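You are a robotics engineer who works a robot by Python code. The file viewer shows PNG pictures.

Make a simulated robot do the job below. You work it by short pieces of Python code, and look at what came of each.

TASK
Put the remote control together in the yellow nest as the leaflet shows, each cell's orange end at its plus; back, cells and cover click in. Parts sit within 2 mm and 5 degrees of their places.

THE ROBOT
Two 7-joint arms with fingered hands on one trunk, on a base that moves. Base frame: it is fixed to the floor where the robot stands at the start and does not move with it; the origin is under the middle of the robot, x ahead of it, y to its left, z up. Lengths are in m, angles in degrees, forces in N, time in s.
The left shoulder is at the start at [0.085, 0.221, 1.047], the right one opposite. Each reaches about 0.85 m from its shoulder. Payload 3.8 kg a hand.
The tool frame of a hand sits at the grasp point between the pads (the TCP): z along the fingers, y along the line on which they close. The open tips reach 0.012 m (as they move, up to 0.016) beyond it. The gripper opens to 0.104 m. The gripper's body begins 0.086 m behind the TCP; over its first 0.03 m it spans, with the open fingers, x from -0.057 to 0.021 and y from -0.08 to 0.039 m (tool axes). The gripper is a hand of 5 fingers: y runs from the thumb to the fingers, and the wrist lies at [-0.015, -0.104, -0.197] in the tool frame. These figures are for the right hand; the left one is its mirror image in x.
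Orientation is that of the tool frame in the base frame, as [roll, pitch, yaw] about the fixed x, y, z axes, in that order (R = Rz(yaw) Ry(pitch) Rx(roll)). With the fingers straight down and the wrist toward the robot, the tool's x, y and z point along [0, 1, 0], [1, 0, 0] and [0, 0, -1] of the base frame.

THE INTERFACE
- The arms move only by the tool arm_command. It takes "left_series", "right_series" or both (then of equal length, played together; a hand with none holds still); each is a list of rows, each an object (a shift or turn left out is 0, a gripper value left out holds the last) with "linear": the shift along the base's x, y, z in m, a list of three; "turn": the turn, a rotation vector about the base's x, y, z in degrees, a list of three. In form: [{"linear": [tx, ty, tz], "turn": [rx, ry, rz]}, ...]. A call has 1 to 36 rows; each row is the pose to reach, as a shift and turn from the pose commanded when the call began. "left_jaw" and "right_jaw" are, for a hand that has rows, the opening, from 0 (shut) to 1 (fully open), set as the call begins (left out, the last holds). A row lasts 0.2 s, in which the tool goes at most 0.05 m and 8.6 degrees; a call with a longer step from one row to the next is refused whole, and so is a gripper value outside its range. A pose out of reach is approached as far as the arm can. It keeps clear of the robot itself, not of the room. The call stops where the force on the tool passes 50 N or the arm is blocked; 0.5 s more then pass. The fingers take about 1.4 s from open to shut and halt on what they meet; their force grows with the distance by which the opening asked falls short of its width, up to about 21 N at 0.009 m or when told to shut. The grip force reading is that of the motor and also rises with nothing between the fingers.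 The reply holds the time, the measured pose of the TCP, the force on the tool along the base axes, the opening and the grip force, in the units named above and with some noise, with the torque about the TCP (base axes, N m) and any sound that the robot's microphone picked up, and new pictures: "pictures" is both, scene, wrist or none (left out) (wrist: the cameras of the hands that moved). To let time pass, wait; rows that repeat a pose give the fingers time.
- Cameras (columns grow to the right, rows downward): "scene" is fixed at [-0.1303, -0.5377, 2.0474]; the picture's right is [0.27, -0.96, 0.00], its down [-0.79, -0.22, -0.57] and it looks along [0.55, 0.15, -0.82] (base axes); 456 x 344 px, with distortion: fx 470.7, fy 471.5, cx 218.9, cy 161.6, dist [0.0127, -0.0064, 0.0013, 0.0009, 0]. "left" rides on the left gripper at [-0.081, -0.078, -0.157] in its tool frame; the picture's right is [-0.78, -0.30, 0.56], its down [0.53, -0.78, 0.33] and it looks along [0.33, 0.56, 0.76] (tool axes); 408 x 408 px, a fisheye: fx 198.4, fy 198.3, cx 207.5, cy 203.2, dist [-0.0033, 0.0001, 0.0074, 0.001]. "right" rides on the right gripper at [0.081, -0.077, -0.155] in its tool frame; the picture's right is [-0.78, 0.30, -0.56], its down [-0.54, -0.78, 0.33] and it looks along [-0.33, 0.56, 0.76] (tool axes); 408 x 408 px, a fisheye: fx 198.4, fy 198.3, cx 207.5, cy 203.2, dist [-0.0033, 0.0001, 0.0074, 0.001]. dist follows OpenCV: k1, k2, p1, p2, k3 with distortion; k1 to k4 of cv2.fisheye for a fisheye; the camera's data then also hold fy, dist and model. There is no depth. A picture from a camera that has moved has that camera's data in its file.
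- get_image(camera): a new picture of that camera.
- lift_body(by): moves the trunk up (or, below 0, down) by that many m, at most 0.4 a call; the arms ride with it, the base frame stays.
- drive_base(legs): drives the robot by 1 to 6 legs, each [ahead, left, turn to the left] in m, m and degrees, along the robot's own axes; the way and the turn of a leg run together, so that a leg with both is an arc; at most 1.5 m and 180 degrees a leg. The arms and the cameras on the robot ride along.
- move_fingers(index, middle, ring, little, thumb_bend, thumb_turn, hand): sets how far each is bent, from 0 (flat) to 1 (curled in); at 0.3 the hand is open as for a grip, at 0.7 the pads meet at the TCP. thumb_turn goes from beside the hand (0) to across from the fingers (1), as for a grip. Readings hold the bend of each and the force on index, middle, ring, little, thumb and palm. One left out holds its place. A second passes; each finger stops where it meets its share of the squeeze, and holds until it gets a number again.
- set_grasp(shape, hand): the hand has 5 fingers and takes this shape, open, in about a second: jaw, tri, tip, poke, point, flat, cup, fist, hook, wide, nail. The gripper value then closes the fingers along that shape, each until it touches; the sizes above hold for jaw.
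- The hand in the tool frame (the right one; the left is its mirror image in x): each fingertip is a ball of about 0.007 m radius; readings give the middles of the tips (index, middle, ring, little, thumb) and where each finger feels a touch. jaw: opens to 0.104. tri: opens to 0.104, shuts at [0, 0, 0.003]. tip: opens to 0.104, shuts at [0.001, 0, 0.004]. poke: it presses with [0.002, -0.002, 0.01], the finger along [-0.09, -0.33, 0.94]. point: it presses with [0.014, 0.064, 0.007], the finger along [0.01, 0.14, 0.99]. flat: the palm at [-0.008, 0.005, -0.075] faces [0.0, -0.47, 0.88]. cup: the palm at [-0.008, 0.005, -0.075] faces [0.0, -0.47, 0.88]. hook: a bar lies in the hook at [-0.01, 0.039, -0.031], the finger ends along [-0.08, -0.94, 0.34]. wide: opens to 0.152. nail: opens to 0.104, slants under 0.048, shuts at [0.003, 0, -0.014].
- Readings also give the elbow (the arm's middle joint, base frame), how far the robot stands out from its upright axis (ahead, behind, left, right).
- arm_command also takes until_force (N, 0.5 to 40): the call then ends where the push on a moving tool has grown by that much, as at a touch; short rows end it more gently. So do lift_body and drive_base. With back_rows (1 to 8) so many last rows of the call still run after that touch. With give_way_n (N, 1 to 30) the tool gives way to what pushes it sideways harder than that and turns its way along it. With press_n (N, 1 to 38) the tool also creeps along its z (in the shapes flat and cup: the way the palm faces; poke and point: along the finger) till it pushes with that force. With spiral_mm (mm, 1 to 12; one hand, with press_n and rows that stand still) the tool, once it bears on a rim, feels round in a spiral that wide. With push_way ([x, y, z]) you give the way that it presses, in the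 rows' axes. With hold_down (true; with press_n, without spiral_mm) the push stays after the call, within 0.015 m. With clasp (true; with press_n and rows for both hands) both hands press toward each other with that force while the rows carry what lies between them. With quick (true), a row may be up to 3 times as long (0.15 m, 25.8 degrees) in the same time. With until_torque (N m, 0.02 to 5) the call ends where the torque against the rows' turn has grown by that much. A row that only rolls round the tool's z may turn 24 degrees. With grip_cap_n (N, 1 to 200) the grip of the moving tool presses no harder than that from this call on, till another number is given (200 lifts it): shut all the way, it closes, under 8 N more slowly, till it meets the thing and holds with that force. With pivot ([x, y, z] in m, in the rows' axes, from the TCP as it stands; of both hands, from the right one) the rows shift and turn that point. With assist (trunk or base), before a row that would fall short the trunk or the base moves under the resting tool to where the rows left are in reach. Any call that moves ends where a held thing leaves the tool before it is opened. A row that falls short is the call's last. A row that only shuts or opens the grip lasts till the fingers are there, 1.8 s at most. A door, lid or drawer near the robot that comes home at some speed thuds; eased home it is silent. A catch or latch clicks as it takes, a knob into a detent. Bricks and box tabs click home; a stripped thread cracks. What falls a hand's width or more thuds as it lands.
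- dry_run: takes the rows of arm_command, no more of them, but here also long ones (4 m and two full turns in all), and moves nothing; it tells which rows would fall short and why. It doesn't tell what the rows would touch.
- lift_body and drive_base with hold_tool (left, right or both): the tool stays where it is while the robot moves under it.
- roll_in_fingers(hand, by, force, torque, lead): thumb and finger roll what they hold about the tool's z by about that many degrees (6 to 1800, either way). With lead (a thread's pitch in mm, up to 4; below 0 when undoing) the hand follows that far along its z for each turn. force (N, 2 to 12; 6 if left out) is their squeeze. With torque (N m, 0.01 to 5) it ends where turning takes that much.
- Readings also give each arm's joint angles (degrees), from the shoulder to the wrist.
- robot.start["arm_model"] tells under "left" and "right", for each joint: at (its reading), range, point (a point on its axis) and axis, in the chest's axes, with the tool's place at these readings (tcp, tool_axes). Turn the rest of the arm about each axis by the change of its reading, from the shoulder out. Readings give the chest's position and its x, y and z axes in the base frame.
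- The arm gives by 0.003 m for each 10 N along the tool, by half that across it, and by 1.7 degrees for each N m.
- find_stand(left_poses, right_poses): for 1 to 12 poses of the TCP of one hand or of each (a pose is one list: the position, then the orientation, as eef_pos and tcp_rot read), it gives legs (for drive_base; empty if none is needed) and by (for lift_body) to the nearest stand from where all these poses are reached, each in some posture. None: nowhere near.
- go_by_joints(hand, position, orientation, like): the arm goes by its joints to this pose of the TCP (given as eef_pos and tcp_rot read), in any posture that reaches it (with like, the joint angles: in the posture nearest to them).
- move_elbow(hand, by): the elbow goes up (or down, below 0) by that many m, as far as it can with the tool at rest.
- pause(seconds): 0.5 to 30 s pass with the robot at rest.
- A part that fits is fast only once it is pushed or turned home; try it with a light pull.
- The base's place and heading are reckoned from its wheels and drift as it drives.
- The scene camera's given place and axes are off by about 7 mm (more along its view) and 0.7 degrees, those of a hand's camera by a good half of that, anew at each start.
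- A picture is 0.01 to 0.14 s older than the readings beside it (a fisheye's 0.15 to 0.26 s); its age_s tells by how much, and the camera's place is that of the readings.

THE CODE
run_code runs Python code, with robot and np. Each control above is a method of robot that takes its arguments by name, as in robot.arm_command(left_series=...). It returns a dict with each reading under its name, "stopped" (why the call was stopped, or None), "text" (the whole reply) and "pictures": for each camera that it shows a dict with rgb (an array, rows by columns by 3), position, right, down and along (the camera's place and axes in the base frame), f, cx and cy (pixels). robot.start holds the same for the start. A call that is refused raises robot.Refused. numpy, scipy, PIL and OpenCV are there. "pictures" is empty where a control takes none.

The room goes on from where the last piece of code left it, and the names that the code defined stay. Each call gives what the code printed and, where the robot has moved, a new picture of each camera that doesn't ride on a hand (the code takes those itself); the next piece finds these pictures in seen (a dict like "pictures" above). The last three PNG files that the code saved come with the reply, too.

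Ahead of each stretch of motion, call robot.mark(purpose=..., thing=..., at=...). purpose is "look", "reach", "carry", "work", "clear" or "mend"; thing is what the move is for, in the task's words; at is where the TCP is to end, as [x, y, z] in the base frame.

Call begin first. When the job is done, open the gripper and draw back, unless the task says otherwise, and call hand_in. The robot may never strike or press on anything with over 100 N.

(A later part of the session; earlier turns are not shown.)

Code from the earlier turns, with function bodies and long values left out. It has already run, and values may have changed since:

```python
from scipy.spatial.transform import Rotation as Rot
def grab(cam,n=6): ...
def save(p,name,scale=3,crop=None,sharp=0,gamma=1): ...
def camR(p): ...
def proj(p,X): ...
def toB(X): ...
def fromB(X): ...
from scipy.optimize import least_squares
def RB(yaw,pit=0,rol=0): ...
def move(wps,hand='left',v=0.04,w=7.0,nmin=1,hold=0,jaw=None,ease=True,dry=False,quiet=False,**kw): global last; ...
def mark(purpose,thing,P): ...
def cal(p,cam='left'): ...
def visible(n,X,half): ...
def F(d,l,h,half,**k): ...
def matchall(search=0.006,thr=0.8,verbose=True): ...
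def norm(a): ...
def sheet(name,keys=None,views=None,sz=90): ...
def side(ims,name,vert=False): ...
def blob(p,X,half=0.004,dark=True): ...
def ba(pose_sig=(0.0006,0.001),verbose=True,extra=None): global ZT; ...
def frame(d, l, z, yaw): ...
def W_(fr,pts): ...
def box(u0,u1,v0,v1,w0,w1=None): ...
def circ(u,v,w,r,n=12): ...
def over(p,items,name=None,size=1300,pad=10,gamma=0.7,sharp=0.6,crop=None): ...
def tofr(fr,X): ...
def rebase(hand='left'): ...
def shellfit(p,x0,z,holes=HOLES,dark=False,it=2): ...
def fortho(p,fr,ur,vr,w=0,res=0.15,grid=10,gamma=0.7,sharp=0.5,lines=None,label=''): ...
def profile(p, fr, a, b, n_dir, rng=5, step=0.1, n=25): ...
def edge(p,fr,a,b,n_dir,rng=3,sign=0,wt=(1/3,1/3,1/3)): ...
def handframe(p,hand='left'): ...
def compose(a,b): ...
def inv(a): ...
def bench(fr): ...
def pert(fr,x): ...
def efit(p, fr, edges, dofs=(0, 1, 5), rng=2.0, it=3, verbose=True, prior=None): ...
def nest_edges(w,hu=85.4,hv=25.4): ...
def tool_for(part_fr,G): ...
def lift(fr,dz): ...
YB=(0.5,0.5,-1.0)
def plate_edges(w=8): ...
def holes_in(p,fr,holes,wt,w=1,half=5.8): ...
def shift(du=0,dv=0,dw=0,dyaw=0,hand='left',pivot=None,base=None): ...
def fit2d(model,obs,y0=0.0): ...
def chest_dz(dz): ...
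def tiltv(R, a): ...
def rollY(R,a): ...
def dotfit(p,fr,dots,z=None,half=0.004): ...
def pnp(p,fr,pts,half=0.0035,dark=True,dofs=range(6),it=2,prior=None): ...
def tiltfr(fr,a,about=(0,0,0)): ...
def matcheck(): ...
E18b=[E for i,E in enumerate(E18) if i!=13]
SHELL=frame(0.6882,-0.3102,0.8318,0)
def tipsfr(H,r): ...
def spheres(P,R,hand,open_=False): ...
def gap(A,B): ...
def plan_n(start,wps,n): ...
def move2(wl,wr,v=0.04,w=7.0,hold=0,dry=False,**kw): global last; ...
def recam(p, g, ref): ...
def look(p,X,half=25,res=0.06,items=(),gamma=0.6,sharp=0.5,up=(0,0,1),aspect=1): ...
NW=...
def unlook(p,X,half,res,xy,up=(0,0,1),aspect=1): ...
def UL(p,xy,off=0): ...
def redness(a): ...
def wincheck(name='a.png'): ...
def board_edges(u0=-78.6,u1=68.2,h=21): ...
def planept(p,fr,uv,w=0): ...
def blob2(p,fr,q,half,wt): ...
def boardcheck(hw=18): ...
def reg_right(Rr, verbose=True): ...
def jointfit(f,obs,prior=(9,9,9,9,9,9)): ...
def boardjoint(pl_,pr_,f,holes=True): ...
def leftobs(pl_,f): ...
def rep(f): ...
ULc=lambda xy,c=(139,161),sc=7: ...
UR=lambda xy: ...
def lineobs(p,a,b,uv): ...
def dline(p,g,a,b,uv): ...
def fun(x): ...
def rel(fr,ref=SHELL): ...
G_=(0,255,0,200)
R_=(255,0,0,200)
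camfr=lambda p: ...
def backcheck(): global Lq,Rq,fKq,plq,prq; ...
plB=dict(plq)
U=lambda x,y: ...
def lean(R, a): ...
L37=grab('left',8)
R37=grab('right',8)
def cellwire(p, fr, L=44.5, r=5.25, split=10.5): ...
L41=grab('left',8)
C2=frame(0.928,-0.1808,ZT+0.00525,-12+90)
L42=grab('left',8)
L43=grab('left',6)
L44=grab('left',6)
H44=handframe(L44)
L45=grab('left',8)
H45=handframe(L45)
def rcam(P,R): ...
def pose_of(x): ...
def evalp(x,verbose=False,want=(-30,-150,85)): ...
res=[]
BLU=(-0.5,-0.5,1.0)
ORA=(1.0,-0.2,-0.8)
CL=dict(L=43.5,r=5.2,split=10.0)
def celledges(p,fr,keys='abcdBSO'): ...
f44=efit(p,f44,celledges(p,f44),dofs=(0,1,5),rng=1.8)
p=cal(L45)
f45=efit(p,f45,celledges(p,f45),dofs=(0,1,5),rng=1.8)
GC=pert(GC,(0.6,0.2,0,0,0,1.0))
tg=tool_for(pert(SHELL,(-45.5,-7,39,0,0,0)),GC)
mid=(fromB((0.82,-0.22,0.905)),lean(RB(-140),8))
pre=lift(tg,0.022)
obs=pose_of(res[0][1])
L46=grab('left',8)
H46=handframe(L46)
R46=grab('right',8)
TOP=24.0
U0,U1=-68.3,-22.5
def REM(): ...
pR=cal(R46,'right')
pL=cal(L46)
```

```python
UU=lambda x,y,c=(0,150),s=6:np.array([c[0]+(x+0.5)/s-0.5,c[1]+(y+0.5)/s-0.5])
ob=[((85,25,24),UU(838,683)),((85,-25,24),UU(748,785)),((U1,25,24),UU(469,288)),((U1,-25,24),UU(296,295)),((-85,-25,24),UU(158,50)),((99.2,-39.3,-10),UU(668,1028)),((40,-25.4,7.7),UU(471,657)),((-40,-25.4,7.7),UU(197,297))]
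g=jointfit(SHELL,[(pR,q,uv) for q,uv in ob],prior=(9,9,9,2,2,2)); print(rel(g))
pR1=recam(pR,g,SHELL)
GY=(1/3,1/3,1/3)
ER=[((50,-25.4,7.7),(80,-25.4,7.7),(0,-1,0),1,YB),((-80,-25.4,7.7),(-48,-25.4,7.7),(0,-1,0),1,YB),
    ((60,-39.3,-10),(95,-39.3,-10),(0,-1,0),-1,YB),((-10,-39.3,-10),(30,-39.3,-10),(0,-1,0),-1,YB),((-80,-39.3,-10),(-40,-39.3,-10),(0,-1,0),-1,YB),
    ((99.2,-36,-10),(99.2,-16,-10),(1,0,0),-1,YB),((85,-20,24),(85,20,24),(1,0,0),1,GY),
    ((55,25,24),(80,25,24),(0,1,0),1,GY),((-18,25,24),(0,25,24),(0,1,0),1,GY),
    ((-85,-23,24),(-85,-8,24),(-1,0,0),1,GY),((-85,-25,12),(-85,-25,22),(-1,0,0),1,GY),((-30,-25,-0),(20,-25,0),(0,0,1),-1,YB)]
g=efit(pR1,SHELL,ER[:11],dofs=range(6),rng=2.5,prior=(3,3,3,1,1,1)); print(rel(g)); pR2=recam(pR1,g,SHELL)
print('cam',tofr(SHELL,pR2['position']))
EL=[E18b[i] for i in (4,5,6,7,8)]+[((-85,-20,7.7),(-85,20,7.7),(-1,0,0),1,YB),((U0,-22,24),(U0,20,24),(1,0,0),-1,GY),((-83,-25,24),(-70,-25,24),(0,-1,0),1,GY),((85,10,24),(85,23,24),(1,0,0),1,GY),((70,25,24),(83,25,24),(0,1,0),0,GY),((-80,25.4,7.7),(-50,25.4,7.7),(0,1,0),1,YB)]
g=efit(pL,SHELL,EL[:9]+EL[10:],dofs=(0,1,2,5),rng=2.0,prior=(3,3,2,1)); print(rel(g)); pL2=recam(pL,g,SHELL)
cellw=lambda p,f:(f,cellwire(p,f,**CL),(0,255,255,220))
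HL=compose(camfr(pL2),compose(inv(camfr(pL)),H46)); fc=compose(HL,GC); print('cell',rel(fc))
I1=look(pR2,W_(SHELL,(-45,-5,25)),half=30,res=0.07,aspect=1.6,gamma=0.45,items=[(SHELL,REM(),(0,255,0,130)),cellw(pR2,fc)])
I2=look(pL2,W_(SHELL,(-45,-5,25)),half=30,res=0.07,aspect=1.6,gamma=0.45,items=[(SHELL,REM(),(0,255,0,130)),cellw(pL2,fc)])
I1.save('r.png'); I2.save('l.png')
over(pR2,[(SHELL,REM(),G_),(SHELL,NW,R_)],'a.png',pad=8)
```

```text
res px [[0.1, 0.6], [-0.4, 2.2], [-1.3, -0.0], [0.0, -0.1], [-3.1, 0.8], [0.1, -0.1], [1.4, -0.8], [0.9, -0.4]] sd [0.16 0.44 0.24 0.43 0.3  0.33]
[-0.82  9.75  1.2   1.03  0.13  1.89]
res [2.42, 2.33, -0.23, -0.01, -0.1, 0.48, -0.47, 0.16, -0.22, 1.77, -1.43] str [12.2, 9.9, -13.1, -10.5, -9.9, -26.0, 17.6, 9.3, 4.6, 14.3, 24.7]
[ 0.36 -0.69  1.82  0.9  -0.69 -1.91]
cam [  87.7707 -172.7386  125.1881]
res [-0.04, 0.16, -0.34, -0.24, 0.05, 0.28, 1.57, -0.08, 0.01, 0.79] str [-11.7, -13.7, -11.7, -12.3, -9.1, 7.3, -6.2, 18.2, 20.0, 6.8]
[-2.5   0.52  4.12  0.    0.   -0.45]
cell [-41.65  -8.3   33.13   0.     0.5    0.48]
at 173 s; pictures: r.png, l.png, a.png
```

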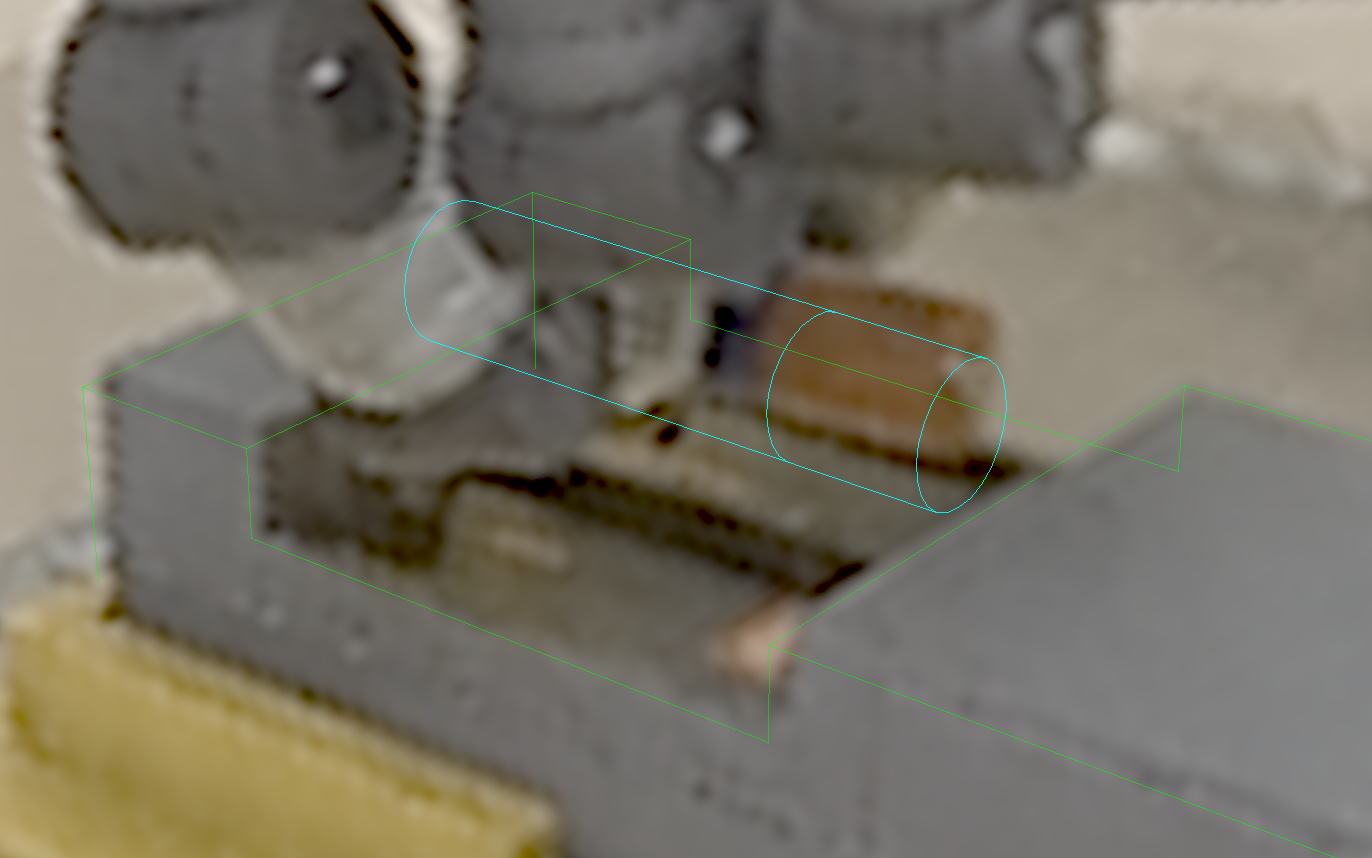

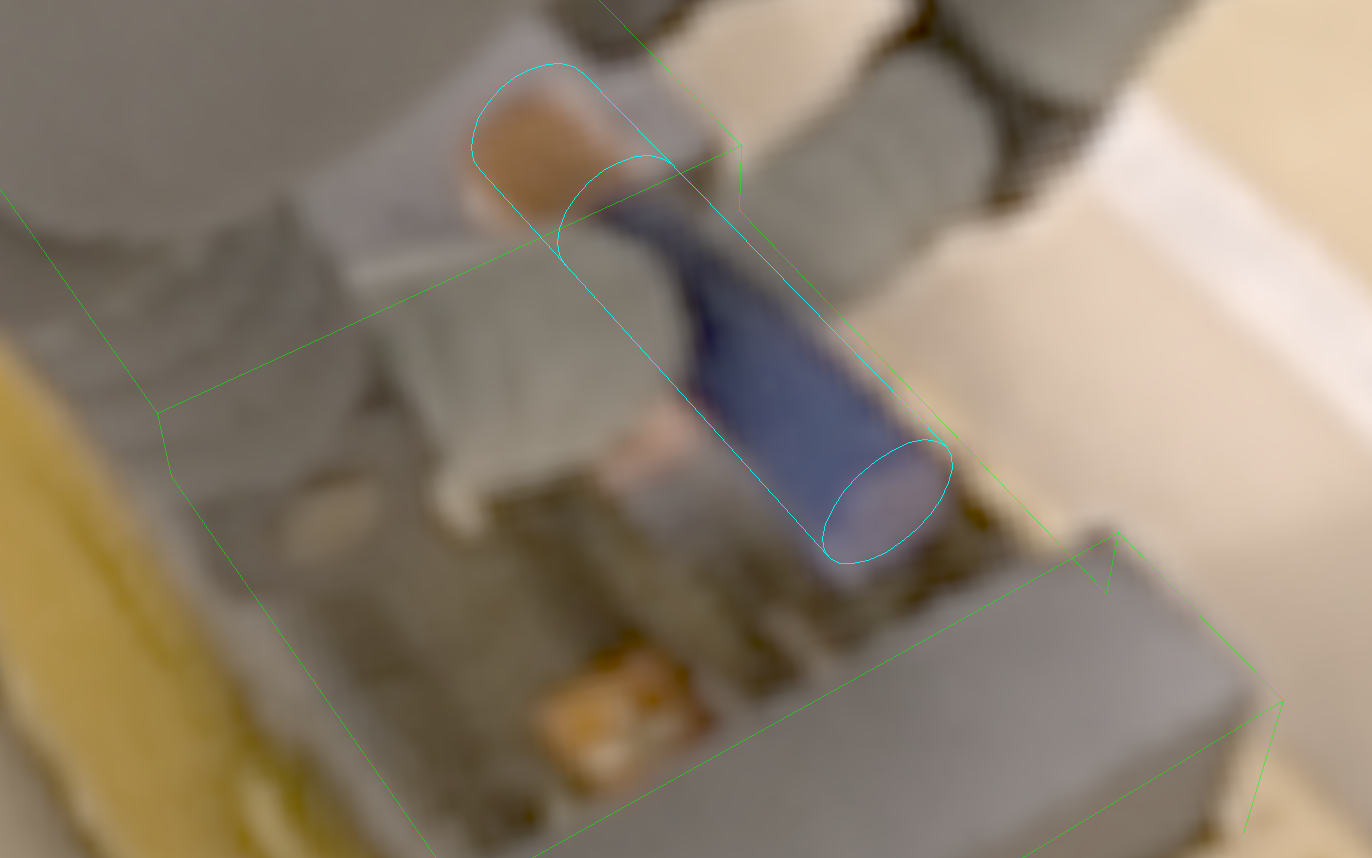

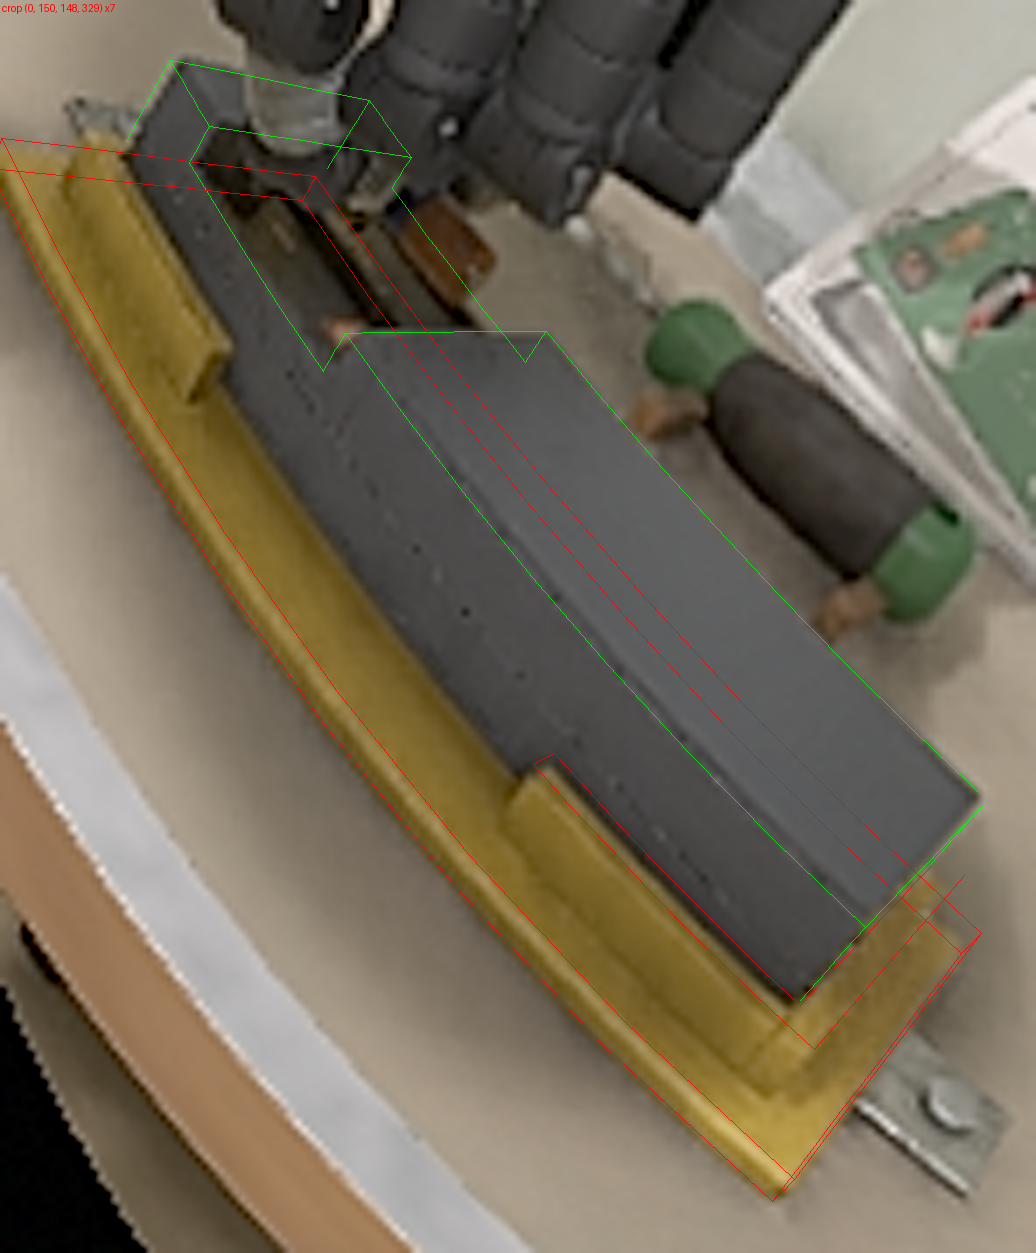

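```python
GEO=dict(T=24.8,U0=-68.3,U1=-22.5,WH=6.5,PU=99.2,PV=39.3,PB=-10.,PT=-4.,HL=85.,HW=25.)
def Ed(G):
    T,U0,U1,WH,PU,PV,PB,PT,HL,HW=[G[k] for k in ('T','U0','U1','WH','PU','PV','PB','PT','HL','HW')]
    return dict(
     farR=((55,HW,T),(80,HW,T),(0,1,0)), farM=((-18,HW,T),(0,HW,T),(0,1,0)), farL=((-83,HW,T),(-71,HW,T),(0,1,0)),
     nearR=((45,-HW,T),(80,-HW,T),(0,-1,0)), nearM=((-19,-HW,T),(5,-HW,T),(0,-1,0)), nearL=((-83,-HW,T),(-71,-HW,T),(0,-1,0)),
     rightT=((HL,-20,T),(HL,20,T),(1,0,0)), rightTf=((HL,12,T),(HL,23,T),(1,0,0)), leftTn=((-HL,-23,T),(-HL,-10,T),(-1,0,0)), leftT=((-HL,-20,T),(-HL,20,T),(-1,0,0)),
     leftVn=((-HL,-HW,13),(-HL,-HW,22),(-1,0,0)), rightVf=((HL,HW,13),(HL,HW,22),(1,0,0)), rightVn=((HL,-HW,12),(HL,-HW,22),(1,0,0)),
     u0=((U0,-20,T),(U0,20,T),(1,0,0)), u0n=((U0,-24,T),(U0,-14,T),(1,0,0)), u1=((U1,-20,T),(U1,20,T),(-1,0,0)), u1f=((U1,14,T),(U1,23,T),(-1,0,0)), u1n=((U1,-12,T),(U1,4,T),(-1,0,0)),
     u0V=((U0,-HW,19),(U0,-HW,23),(1,0,0)),
     wallnR=((50,-HW-.4,WH),(80,-HW-.4,WH),(0,-1,0)), wallnL=((-80,-HW-.4,WH),(-48,-HW-.4,WH),(0,-1,0)), wallfL=((-80,HW+.4,WH),(-50,HW+.4,WH),(0,1,0)), wallL=((-HL-.4,-20,WH),(-HL-.4,20,WH),(-1,0,0)),
     pnR=((60,-PV,PB),(95,-PV,PB),(0,-1,0)), pnM=((-10,-PV,PB),(30,-PV,PB),(0,-1,0)), pnL=((-80,-PV,PB),(-40,-PV,PB),(0,-1,0)),
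     pfR=((45,PV,PB),(90,PV,PB),(0,1,0)), pfM=((-30,PV,PB),(20,PV,PB),(0,1,0)), pfL=((-90,PV,PB),(-50,PV,PB),(0,1,0)),
     pR=((PU,-36,PT),(PU,-18,PT),(1,0,0)), pLb=((-PU,16,PB),(-PU,34,PB),(-1,0,0)), pLbn=((-PU,-34,PB),(-PU,-16,PB),(-1,0,0)), pLt=((-PU,16,PT),(-PU,34,PT),(-1,0,0)), pLtn=((-PU,-34,PT),(-PU,-16,PT),(-1,0,0)),
     pnT=((-97,-PV,PT),(-80,-PV,PT),(0,-1,0)), pRf=((PU,26,PT),(PU,37,PT),(1,0,0)))
y1=lambda k,s:(k,s,YB); g1=lambda k,s:(k,s,GY)
VR=[y1('wallnR',1),y1('wallnL',1),y1('pnR',-1),y1('pnM',-1),y1('pnL',-1),y1('pR',-1),g1('rightT',1),g1('farR',1),g1('farM',1),g1('leftTn',1),g1('leftVn',1),g1('u1f',1),g1('u1n',-1),g1('u0V',-1),g1('nearR',-1)]
VL=[y1('pLb',-1),y1('pLbn',-1),y1('pfR',-1),y1('pfM',-1),y1('pfL',-1),y1('wallL',1),y1('wallfL',1),g1('u0',-1),g1('nearL',1),g1('rightTf',1),g1('leftT',-1),g1('leftVn',1),y1('pnT',-1),y1('pRf',-1)]
V37=[y1('pLb',-1),y1('pLbn',-1),y1('pfR',-1),y1('pfM',-1),y1('pfL',-1),y1('wallL',1),y1('wallfL',1),g1('nearL',1),g1('nearM',1),g1('nearR',1),g1('rightT',1),g1('leftT',-1),g1('leftVn',1),g1('u1',-1),g1('farR',-1),g1('farM',-1),g1('rightVf',1),y1('pnT',-1)]
VB=[y1('pLt',-1),y1('pLtn',-1),y1('pfR',-1),y1('pfM',-1),y1('pfL',-1),y1('wallfL',1),g1('nearL',1),g1('rightTf',1),y1('leftT',1),g1('u0',-1),g1('farL',-1)]
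VP=[y1('wallnR',1),y1('pnR',-1),y1('pR',-1),g1('rightT',1),g1('farR',1),g1('nearR',-1)]
def campert(p,x):
    q=dict(p); q['position']=np.array(p['position'])+np.array(x[:3])/1000; M=camR(p)@Rot.from_rotvec(np.radians(x[3:6])).as_matrix().T; q['right'],q['down'],q['along']=M; return q
def measure(p,V,G,rng):
    E=Ed(G); ob=[]
    for k,sg,wt in V:
        a,b,n=E[k]; t,s=edge(p,SHELL,a,b,n,rng,sg,wt); m=(np.array(a,float)+b)/2; n=np.array(n,float)
        uv=proj(p,W_(SHELL,m+t*n)); d=proj(p,W_(SHELL,m+(np.array(b,float)-a)*0.01))-proj(p,W_(SHELL,m)); d/=np.linalg.norm(d); nn=np.array([-d[1],d[0]])
        if (proj(p,W_(SHELL,m+n))-proj(p,W_(SHELL,m)))@nn<0: nn=-nn
        ob.append((k,uv,nn,s))
    return ob
def bundle(views,G,keys,gsd,rngs=(3,2.5,2),verbose=True):
    xs=np.zeros(6*len(views)+len(keys)); G0=dict(G)
    def unpack(x):
        G=dict(G0)
        for i,k in enumerate(keys): G[k]=G0[k]+x[6*len(views)+i]
        return [campert(v[0],x[6*i:6*i+6]) for i,v in enumerate(views)],G
    for rg in rngs:
        ps_,G=unpack(xs); obs=[measure(p,v[1],G,rg) for p,v in zip(ps_,views)]
        def f(x):
            ps_,G=unpack(x); E=Ed(G); R=[]
            for p,ob in zip(ps_,obs):
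                M=np.array([(np.array(E[k][0],float)+E[k][1])/2 for k,_,_,_ in ob]); Q=proj(p,W_(SHELL,M))
                R+=[((uv-q)@nn)/0.25 for (k,uv,nn,s),q in zip(ob,Q)]
            return np.r_[R,np.concatenate([x[6*i:6*i+6]/np.array(v[2]) for i,v in enumerate(views)]),x[6*len(views):]/np.array(gsd)]
        s=least_squares(f,xs,loss='soft_l1'); xs=s.x
    ps_,G=unpack(xs); j=0
    if verbose:
        for i,ob in enumerate(obs):
            print(i,xs[6*i:6*i+6].round(1),{o[0]:round(s.fun[j+n]*0.25,1) for n,o in enumerate(ob)}); j+=len(ob)
        if keys: print({k:round(G[k],2) for k in keys},np.sqrt(np.diag(np.linalg.inv(s.jac.T@s.jac)))[6*len(views):].round(2))
    return ps_,G
prP=reg_right(R37)
sdL=(2,2,2,.3,.3,.3)
PS,GEO2=bundle([(pR1,VR,(6,6,6,2,2,2)),(pL,VL,sdL),(cal(L37),V37,sdL),(plB,VB,sdL),(prP,VP,(3,3,3,1,1,1))],GEO,['T','U0','U1','WH','PU','PV','PT','HL','HW'],[2,2,2,2,1,1,1,0.3,0.3])
```

```text
right cam shift [ 1.1 -0.7 -0.8  0.6]
0 [-3.8 -5.2 -4.9 -0.3 -1.3  1.7] {'wallnR': np.float64(-0.0), 'wallnL': np.float64(-0.0), 'pnR': np.float64(0.0), 'pnM': np.float64(0.1), 'pnL': np.float64(0.0), 'pR': np.float64(0.2), 'rightT': np.float64(-0.4), 'farR': np.float64(0.1), 'farM': np.float64(-0.1), 'leftTn': np.float64(0.1), 'leftVn': np.float64(-0.1), 'u1f': np.float64(-0.1), 'u1n': np.float64(0.1), 'u0V': np.float64(0.0), 'nearR': np.float64(0.0)}
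1 [-0.6  0.9 -1.1 -0.2 -0.   0.2] {'pLb': np.float64(-0.1), 'pLbn': np.float64(0.0), 'pfR': np.float64(-0.1), 'pfM': np.float64(-0.0), 'pfL': np.float64(0.0), 'wallL': np.float64(0.1), 'wallfL': np.float64(0.3), 'u0': np.float64(-0.1), 'nearL': np.float64(0.0), 'rightTf': np.float64(0.2), 'leftT': np.float64(-0.1), 'leftVn': np.float64(0.0), 'pnT': np.float64(0.2), 'pRf': np.float64(-0.5)}
2 [ 2.  -0.5  0.7  0.  -0.1 -0. ] {'pLb': np.float64(-0.3), 'pLbn': np.float64(-0.2), 'pfR': np.float64(0.1), 'pfM': np.float64(-0.2), 'pfL': np.float64(-0.1), 'wallL': np.float64(0.1), 'wallfL': np.float64(0.5), 'nearL': np.float64(0.1), 'nearM': np.float64(-0.0), 'nearR': np.float64(-0.2), 'rightT': np.float64(0.0), 'leftT': np.float64(0.3), 'leftVn': np.float64(0.1), 'u1': np.float64(0.0), 'farR': np.float64(-0.4), 'farM': np.float64(0.1), 'rightVf': np.float64(0.1), 'pnT': np.float64(-0.0)}
3 [-0.2 -0.  -1.5  0.1  0.   0. ] {'pLt': np.float64(0.2), 'pLtn': np.float64(0.0), 'pfR': np.float64(-0.1), 'pfM': np.float64(0.1), 'pfL': np.float64(-0.2), 'wallfL': np.float64(0.4), 'nearL': np.float64(-0.2), 'rightTf': np.float64(0.1), 'leftT': np.float64(-0.1), 'u0': np.float64(0.1), 'farL': np.float64(-0.2)}
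4 [-2.9  1.5 -4.  -1.2 -1.3  0.4] {'wallnR': np.float64(-0.3), 'pnR': np.float64(0.2), 'pR': np.float64(0.0), 'rightT': np.float64(-0.0), 'farR': np.float64(-0.2), 'nearR': np.float64(-0.1)}
{'T': np.float64(25.86), 'U0': np.float64(-68.35), 'U1': np.float64(-22.57), 'WH': np.float64(4.98), 'PU': np.float64(99.15), 'PV': np.float64(39.19), 'PT': np.float64(-4.12), 'HL': np.float64(85.04), 'HW': np.float64(24.85)} [0.37 0.29 0.38 0.36 0.34 0.26 0.69 0.25 0.15]
at 173 s; pictures: none, as the robot has not moved
```

```python
GEO=dict(GEO2); TOP,U0,U1=GEO['T'],GEO['U0'],GEO['U1']
pR2,pL2=PS[0],PS[1]
def multifit(fr,views,dofs,prior,rng=2.0,it=3,verbose=True):
    # views: (p, function fr->edges)
    f0=fr; x=np.zeros(len(dofs))
    for k in range(it):
        ob=[]
        for p,fe in views:
            for E in fe(p,fr):
                a,b,n,sg,wt=E[:5]; bias=E[5] if len(E)>5 else 0
                t,s=edge(p,fr,a,b,n,rng,sg,wt); t-=bias; m=(np.array(a,float)+b)/2; n=np.array(n,float)
                uv=proj(p,W_(fr,m+t*n)); d=proj(p,W_(fr,m+(np.array(b,float)-a)*0.01))-proj(p,W_(fr,m)); d/=np.linalg.norm(d); nn=np.array([-d[1],d[0]])
                if (proj(p,W_(fr,m+n))-proj(p,W_(fr,m)))@nn<0: nn=-nn
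                ob.append((p,m,uv,nn,s))
        def mk_(x): y=np.zeros(6); y[list(dofs)]=x; return pert(f0,y)
        def f(x): g=mk_(x); return np.r_[[(uv-proj(p,W_(g,m)))@nn/0.3 for p,m,uv,nn,s in ob],x/np.array(prior)]
        s=least_squares(f,x,loss='soft_l1'); x=s.x; fr=mk_(x)
    if verbose: print('res px',(s.fun[:len(ob)]*0.3).round(2).tolist(),'str',[o[4] for o in ob],'sd',np.sqrt(np.diag(np.linalg.inv(s.jac.T@s.jac))).round(2))
    return fr
CL=dict(L=42.6,r=5.0,split=9.2)
HL_=compose(camfr(pL2),compose(inv(camfr(pL)),H46)); fc=compose(HL_,GC); print('cell from hand',rel(fc))
def views2(pR2,pL2,fc,c=(-45,-5,28),extra=[]):
    I1=look(pR2,W_(SHELL,c),half=24,res=0.06,aspect=1.7,gamma=0.45,items=[(SHELL,REM(),(0,255,0,130)),cellw(pR2,fc)]+extra)
    I2=look(pL2,W_(SHELL,c),half=28,res=0.06,aspect=1.45,gamma=0.45,items=[(SHELL,REM(),(0,255,0,130)),cellw(pL2,fc)]+extra)
    I1.save('r.png'); I2.save('l.png')
fc2=multifit(fc,[(pL2,lambda p,f:celledges(p,f,'abcBO')),(pR2,lambda p,f:celledges(p,f,'cdSO'))],(0,1,2,4,5),(3,3,3,2,2),rng=2.5); print(rel(fc2))
views2(pR2,pL2,fc2)
```

```text
cell from hand [-44.07  -7.77  36.25   0.15   0.35   0.22]
res px [-0.05, -0.06, 0.0, 0.12, 0.16, 0.02, -0.02, 1.06, -1.65] str [-24.5, -10.1, -10.4, -5.1, -9.5, -7.4, -2.3, 4.0, -2.4] sd [0.4  0.28 0.45 1.47 0.98]
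[-45.05  -7.22  35.95   0.15  -0.51   1.89]
at 173 s; pictures: r.png, l.png
```

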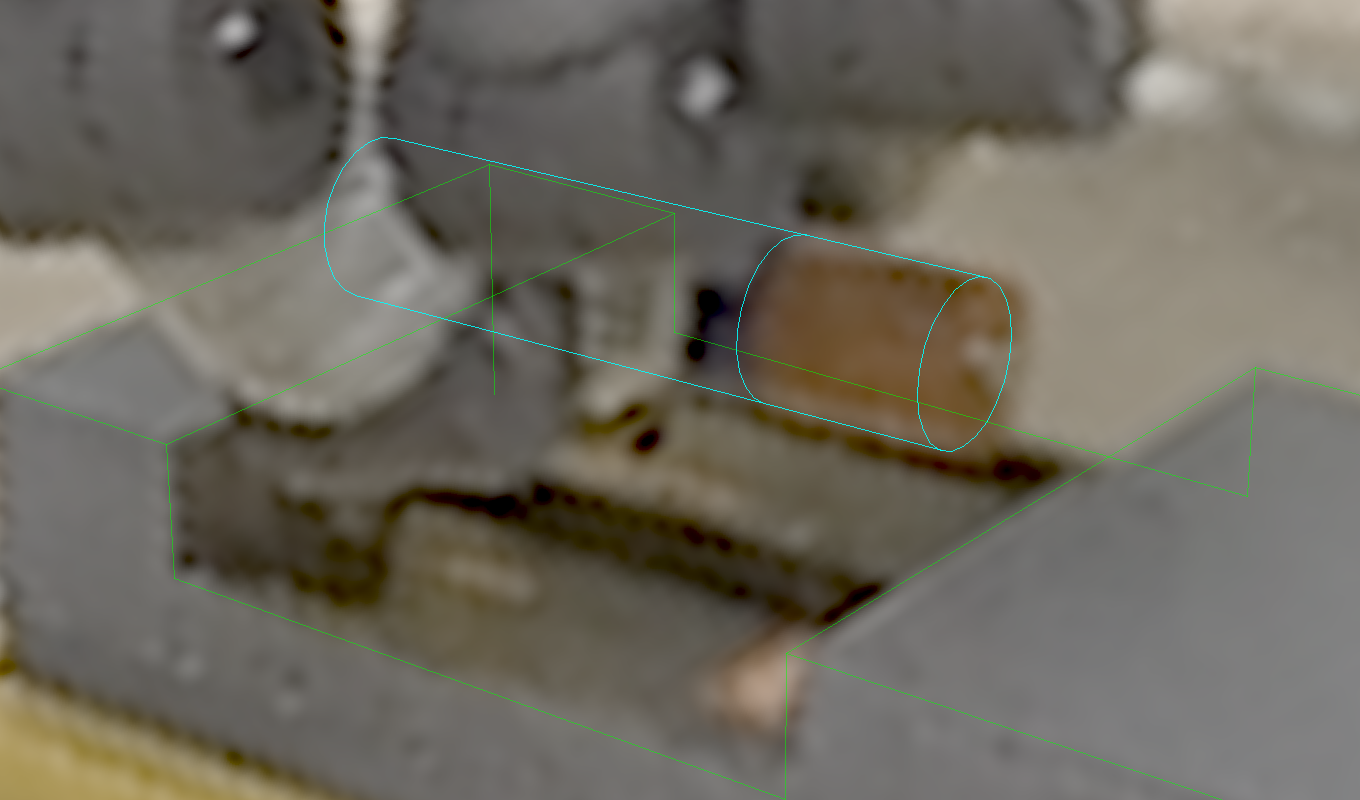

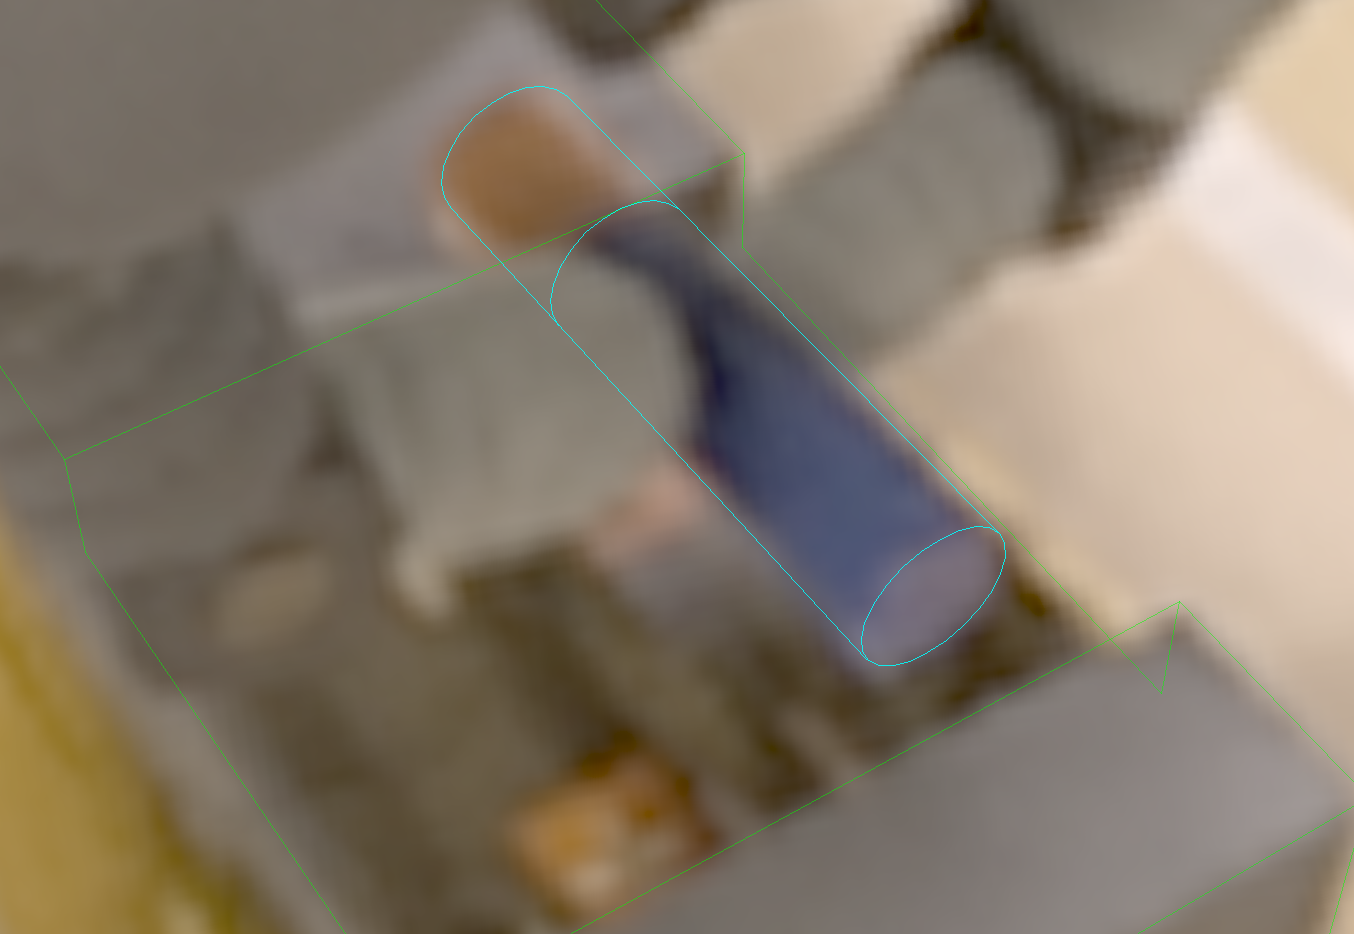

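```python
piv=fc2[0]
a_=shift(du=-1.3,dv=0.3,dw=-2.5,dyaw=-0.8,pivot=piv); b_=shift(du=-1.3,dv=0.3,dw=-7.5,dyaw=-0.8,pivot=piv)
mark('carry','cell',shift(du=-1.3,dv=0.3,dw=-14)[0])
r=move([a_,b_],v=0.002,nmin=3,ease=False,until_force=1.5)
def both(VLs=None,VRs=None,verbose=True):
    global Lq,Rq,pLq,pRq,HLq
    Lq=grab('left',8); Rq=grab('right',8); p=cal(Lq); q=dict(pR2); q['rgb']=Rq['rgb']
    (pRq,pLq),_=bundle([(q,VRs or VR,(1,1,1,.2,.2,.2)),(p,VLs or VL,sdL)],GEO,[],[],rngs=(2.5,2),verbose=False)
    HLq=compose(camfr(pLq),compose(inv(camfr(p)),handframe(Lq)))
    if verbose: print('cams moved',((pRq['position']-pR2['position'])*1000).round(1),((pLq['position']-p['position'])*1000).round(1))
GC2=compose(inv(HL_),pert(fc2,(0.6,0,-0.3,0,0.3,-0.7)))
both(); fc=compose(HLq,GC2); print('cell',rel(fc))
views2(pRq,pLq,fc,c=(-45,-5,24))
```

```text
t 174.2 left B [ 0.6813 -0.2701  0.8491] rol/pit/yaw [   7.6    0.2 -177.1] F [0.3, -0.7, -1.4] w 0.0062 gf 5.6 ff [3.9, 0.0, 0.1, 0.0, 3.8, 0.0] q [113.8, 13.0, -87.2, 73.8, 130.9, -94.2, -100.1] elb [0.6797 0.0549 1.0155] stopped: None
   >> left_touch: [[-0.0022, 0.003, -0.0109], -, -, -, [-0.0027, -0.0069, -0.0125]]
   >> left joints allow a turn about the tool's z of: [80.0, -280.0]
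cams moved [-0.4  0.3  0.4] [-1.   1.6 -0.1]
cell [-45.82  -7.06  30.4    0.07  -0.29   0.4 ]
at 174 s; pictures: scene, r.png, l.png
```

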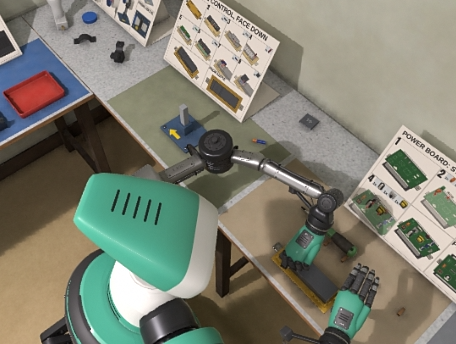

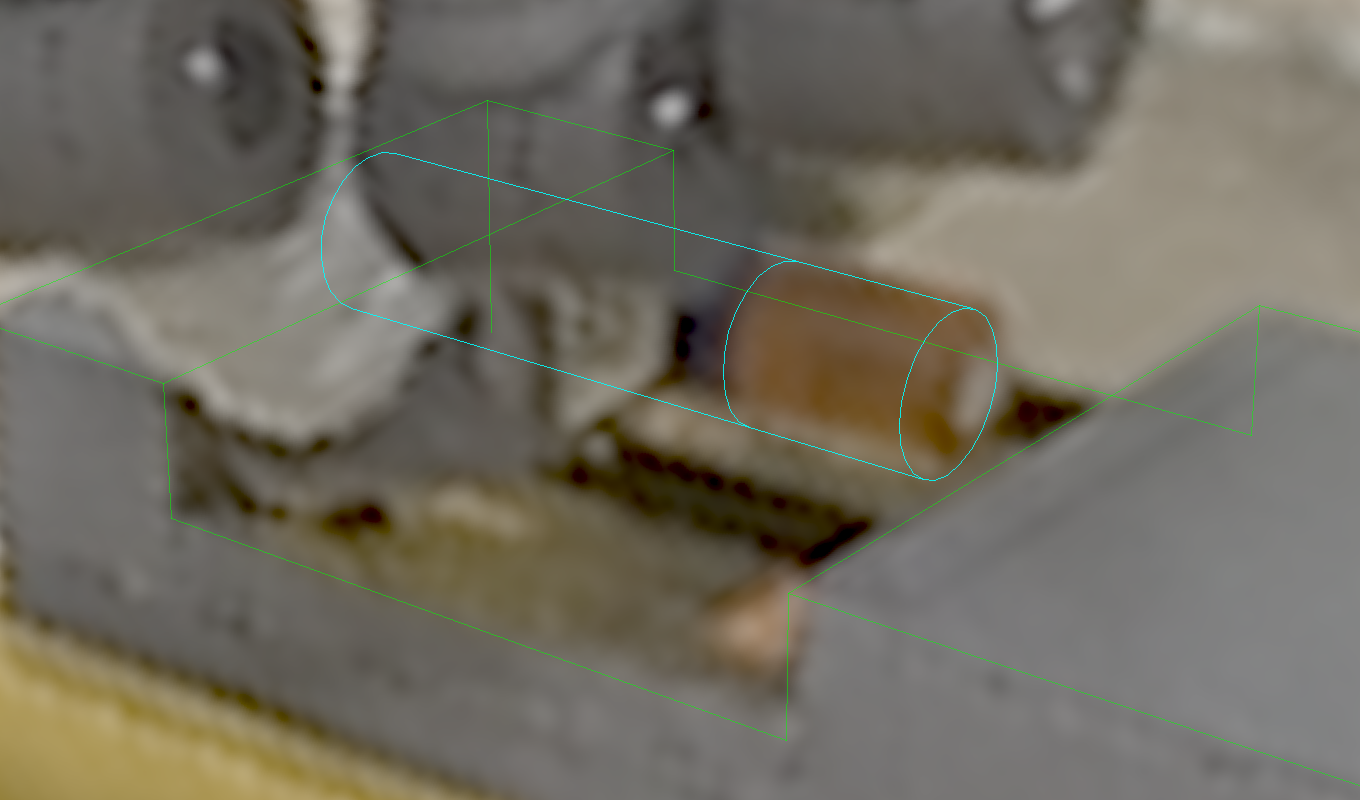

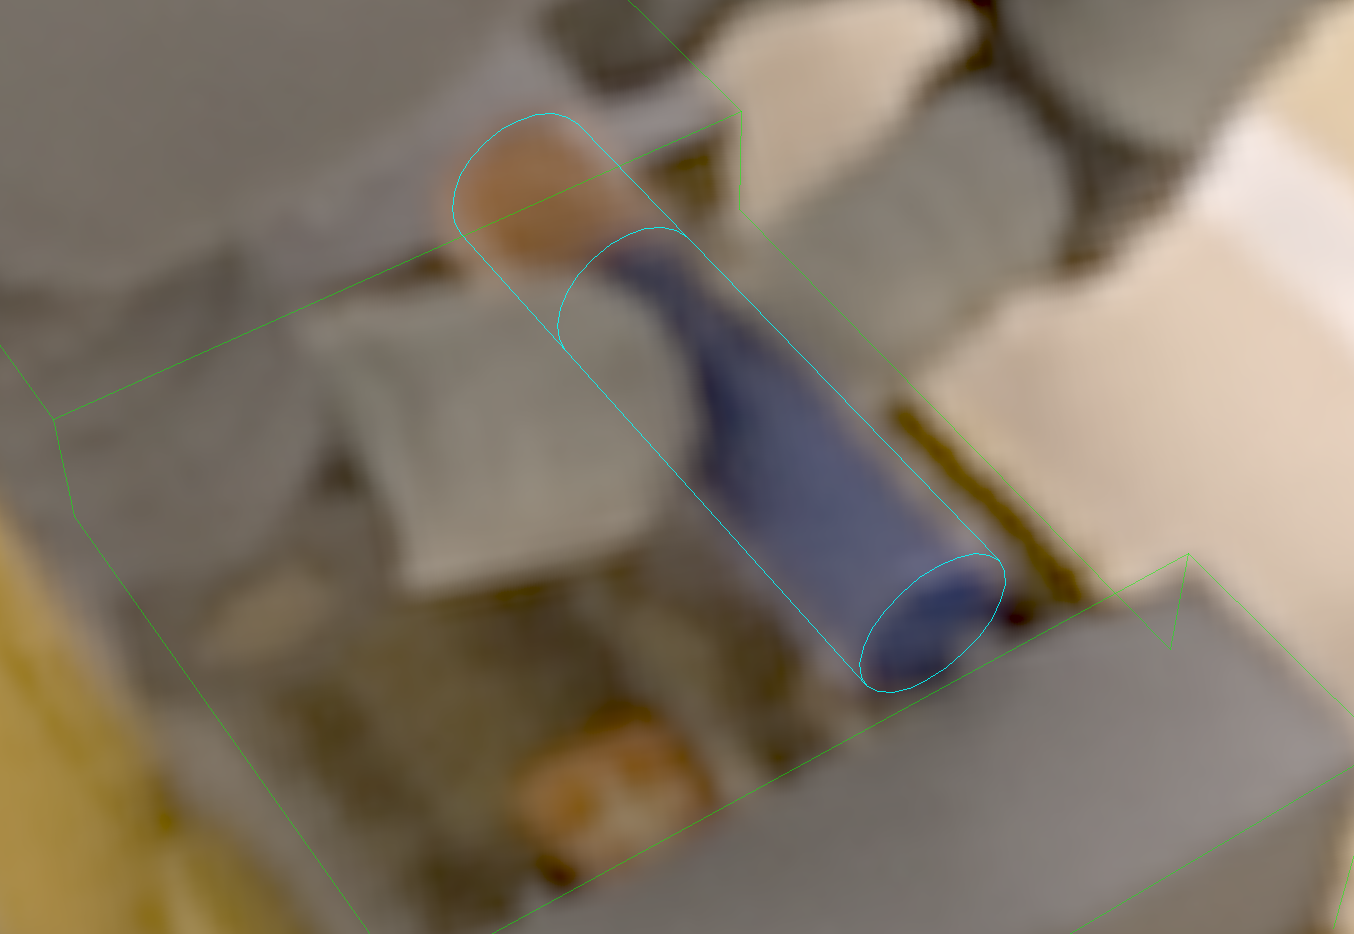

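```python
r=move([shift(dw=-13)],v=0.002,nmin=3,ease=False,until_force=2.2)
both(); fc=compose(HLq,GC2); print('cell',rel(fc))
views2(pRq,pLq,fc,c=(-45,-5,22))
```

```text
t 175.9 left B [ 0.6821 -0.2688  0.8428] rol/pit/yaw [   7.6    0.1 -177.1] F [-0.5, 1.0, -1.1] w 0.006 gf 4.8 ff [4.5, 0.0, 0.1, 0.0, 3.8, 0.0] q [113.1, 13.3, -87.2, 74.5, 130.3, -93.8, -100.1] elb [0.6814 0.0589 1.0149] stopped: stopped in row 6 (left hand): the force on the tool changed by as much as was asked; the commanded pose now lies on the row's line, as far along as the tool got
   >> left_touch: [[-0.0021, 0.0039, -0.0111], -, -, -, [-0.0018, -0.0057, -0.0125]]
   >> left joints allow a turn about the tool's z of: [80.0, -280.0]
   >> stopped in row 6 (left hand): the force on the tool changed by as much as was asked; the commanded pose now lies on the row's line, as far along as the tool got
cams moved [-0.3 -0.2  0.1] [-0.1  0.7  1. ]
cell [-46.88  -7.25  22.94   0.12  -0.16   0.41]
at 176 s; pictures: scene, r.png, l.png
```

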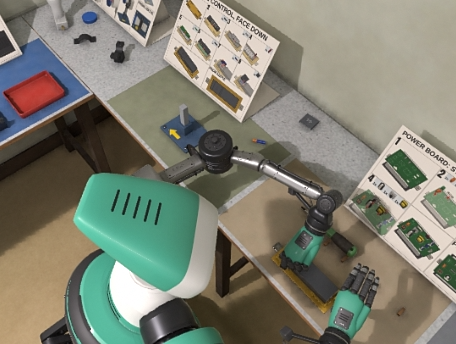

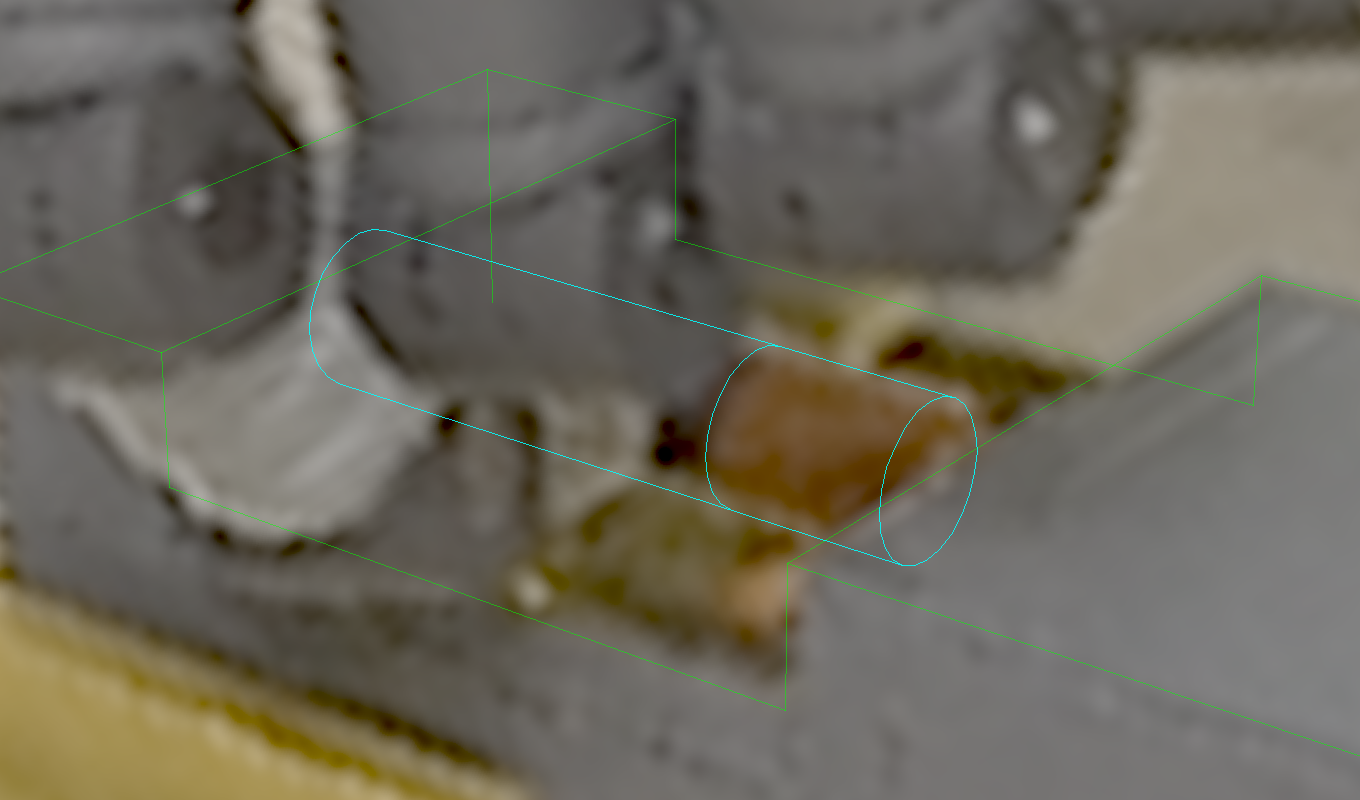

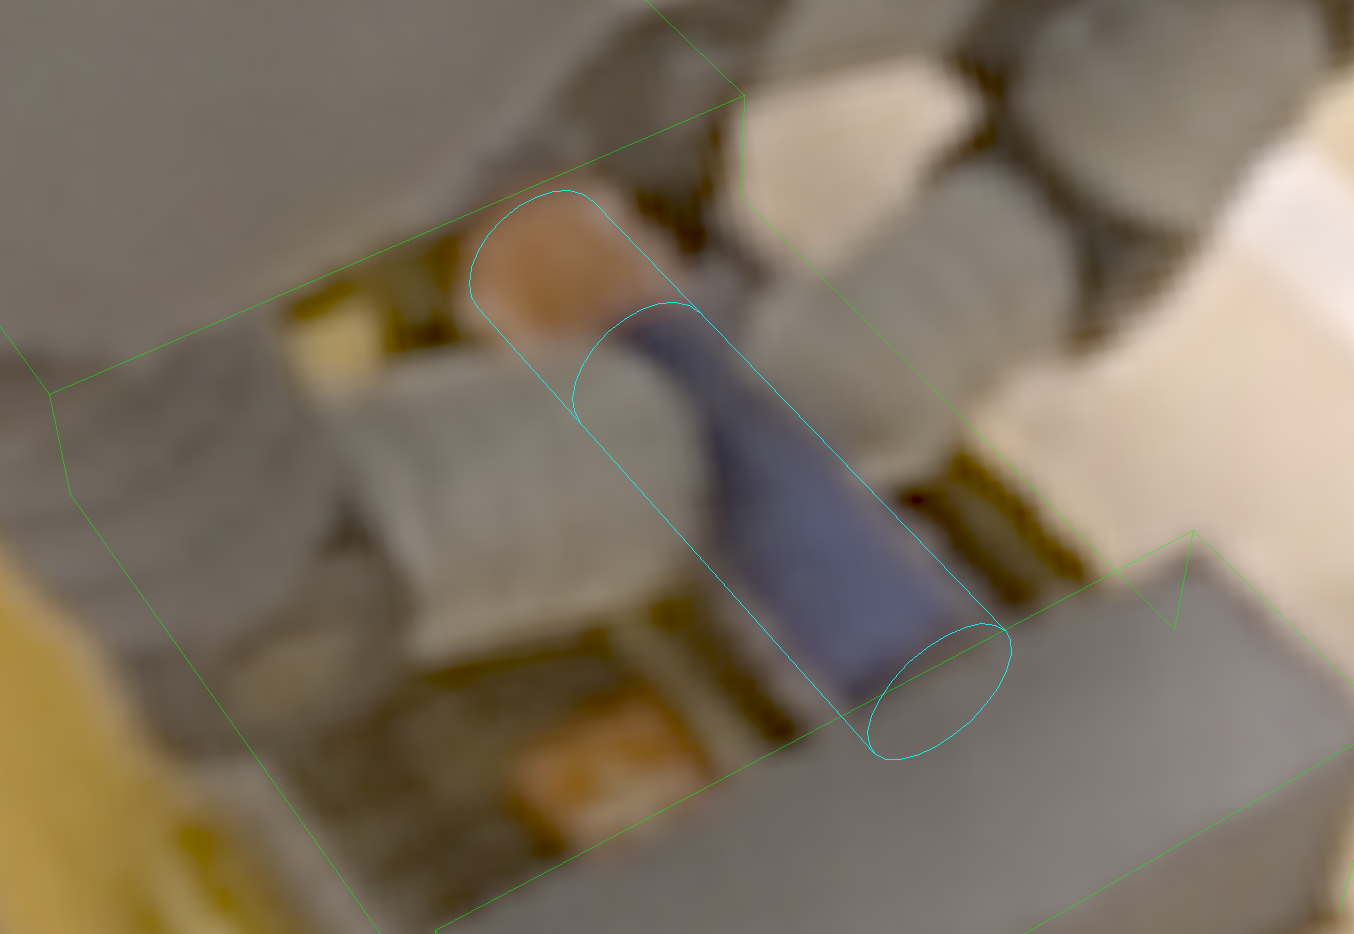

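```python
r=move([shift(du=0.8,dv=0.2,dw=-2),shift(du=0.8,dv=0.2,dw=-7)],v=0.002,nmin=3,ease=False,until_force=3.5)
both(); fc=compose(HLq,GC2); print('cell',rel(fc))
views2(pRq,pLq,fc,c=(-45,-5,22))
```

```text
t 177.0 left B [ 0.6814 -0.2693  0.8429] rol/pit/yaw [   7.6    0.1 -177.1] F [-0.6, 0.8, 1.5] w 0.0069 gf 4.8 ff [5.4, 0.1, 0.0, 0.0, 5.0, 0.0] q [112.9, 13.1, -87.0, 74.3, 130.0, -93.8, -100.1] elb [0.6817 0.0612 1.0132] stopped: stopped in row 3 (left hand): the force on the tool changed by as much as was asked; the commanded pose now lies on the row's line, as far along as the tool got
   >> left_touch: [[-0.0019, 0.0027, -0.0121], -, -, -, [-0.004, -0.0071, -0.0136]]
   >> left joints allow a turn about the tool's z of: [80.0, -280.0]
   >> stopped in row 3 (left hand): the force on the tool changed by as much as was asked; the commanded pose now lies on the row's line, as far along as the tool got
cams moved [-0.5  0.1  0.4] [-0.5  0.3 -1.3]
cell [-46.3   -7.22  22.23   0.28  -0.12   0.39]
at 177 s; pictures: scene, r.png, l.png
```

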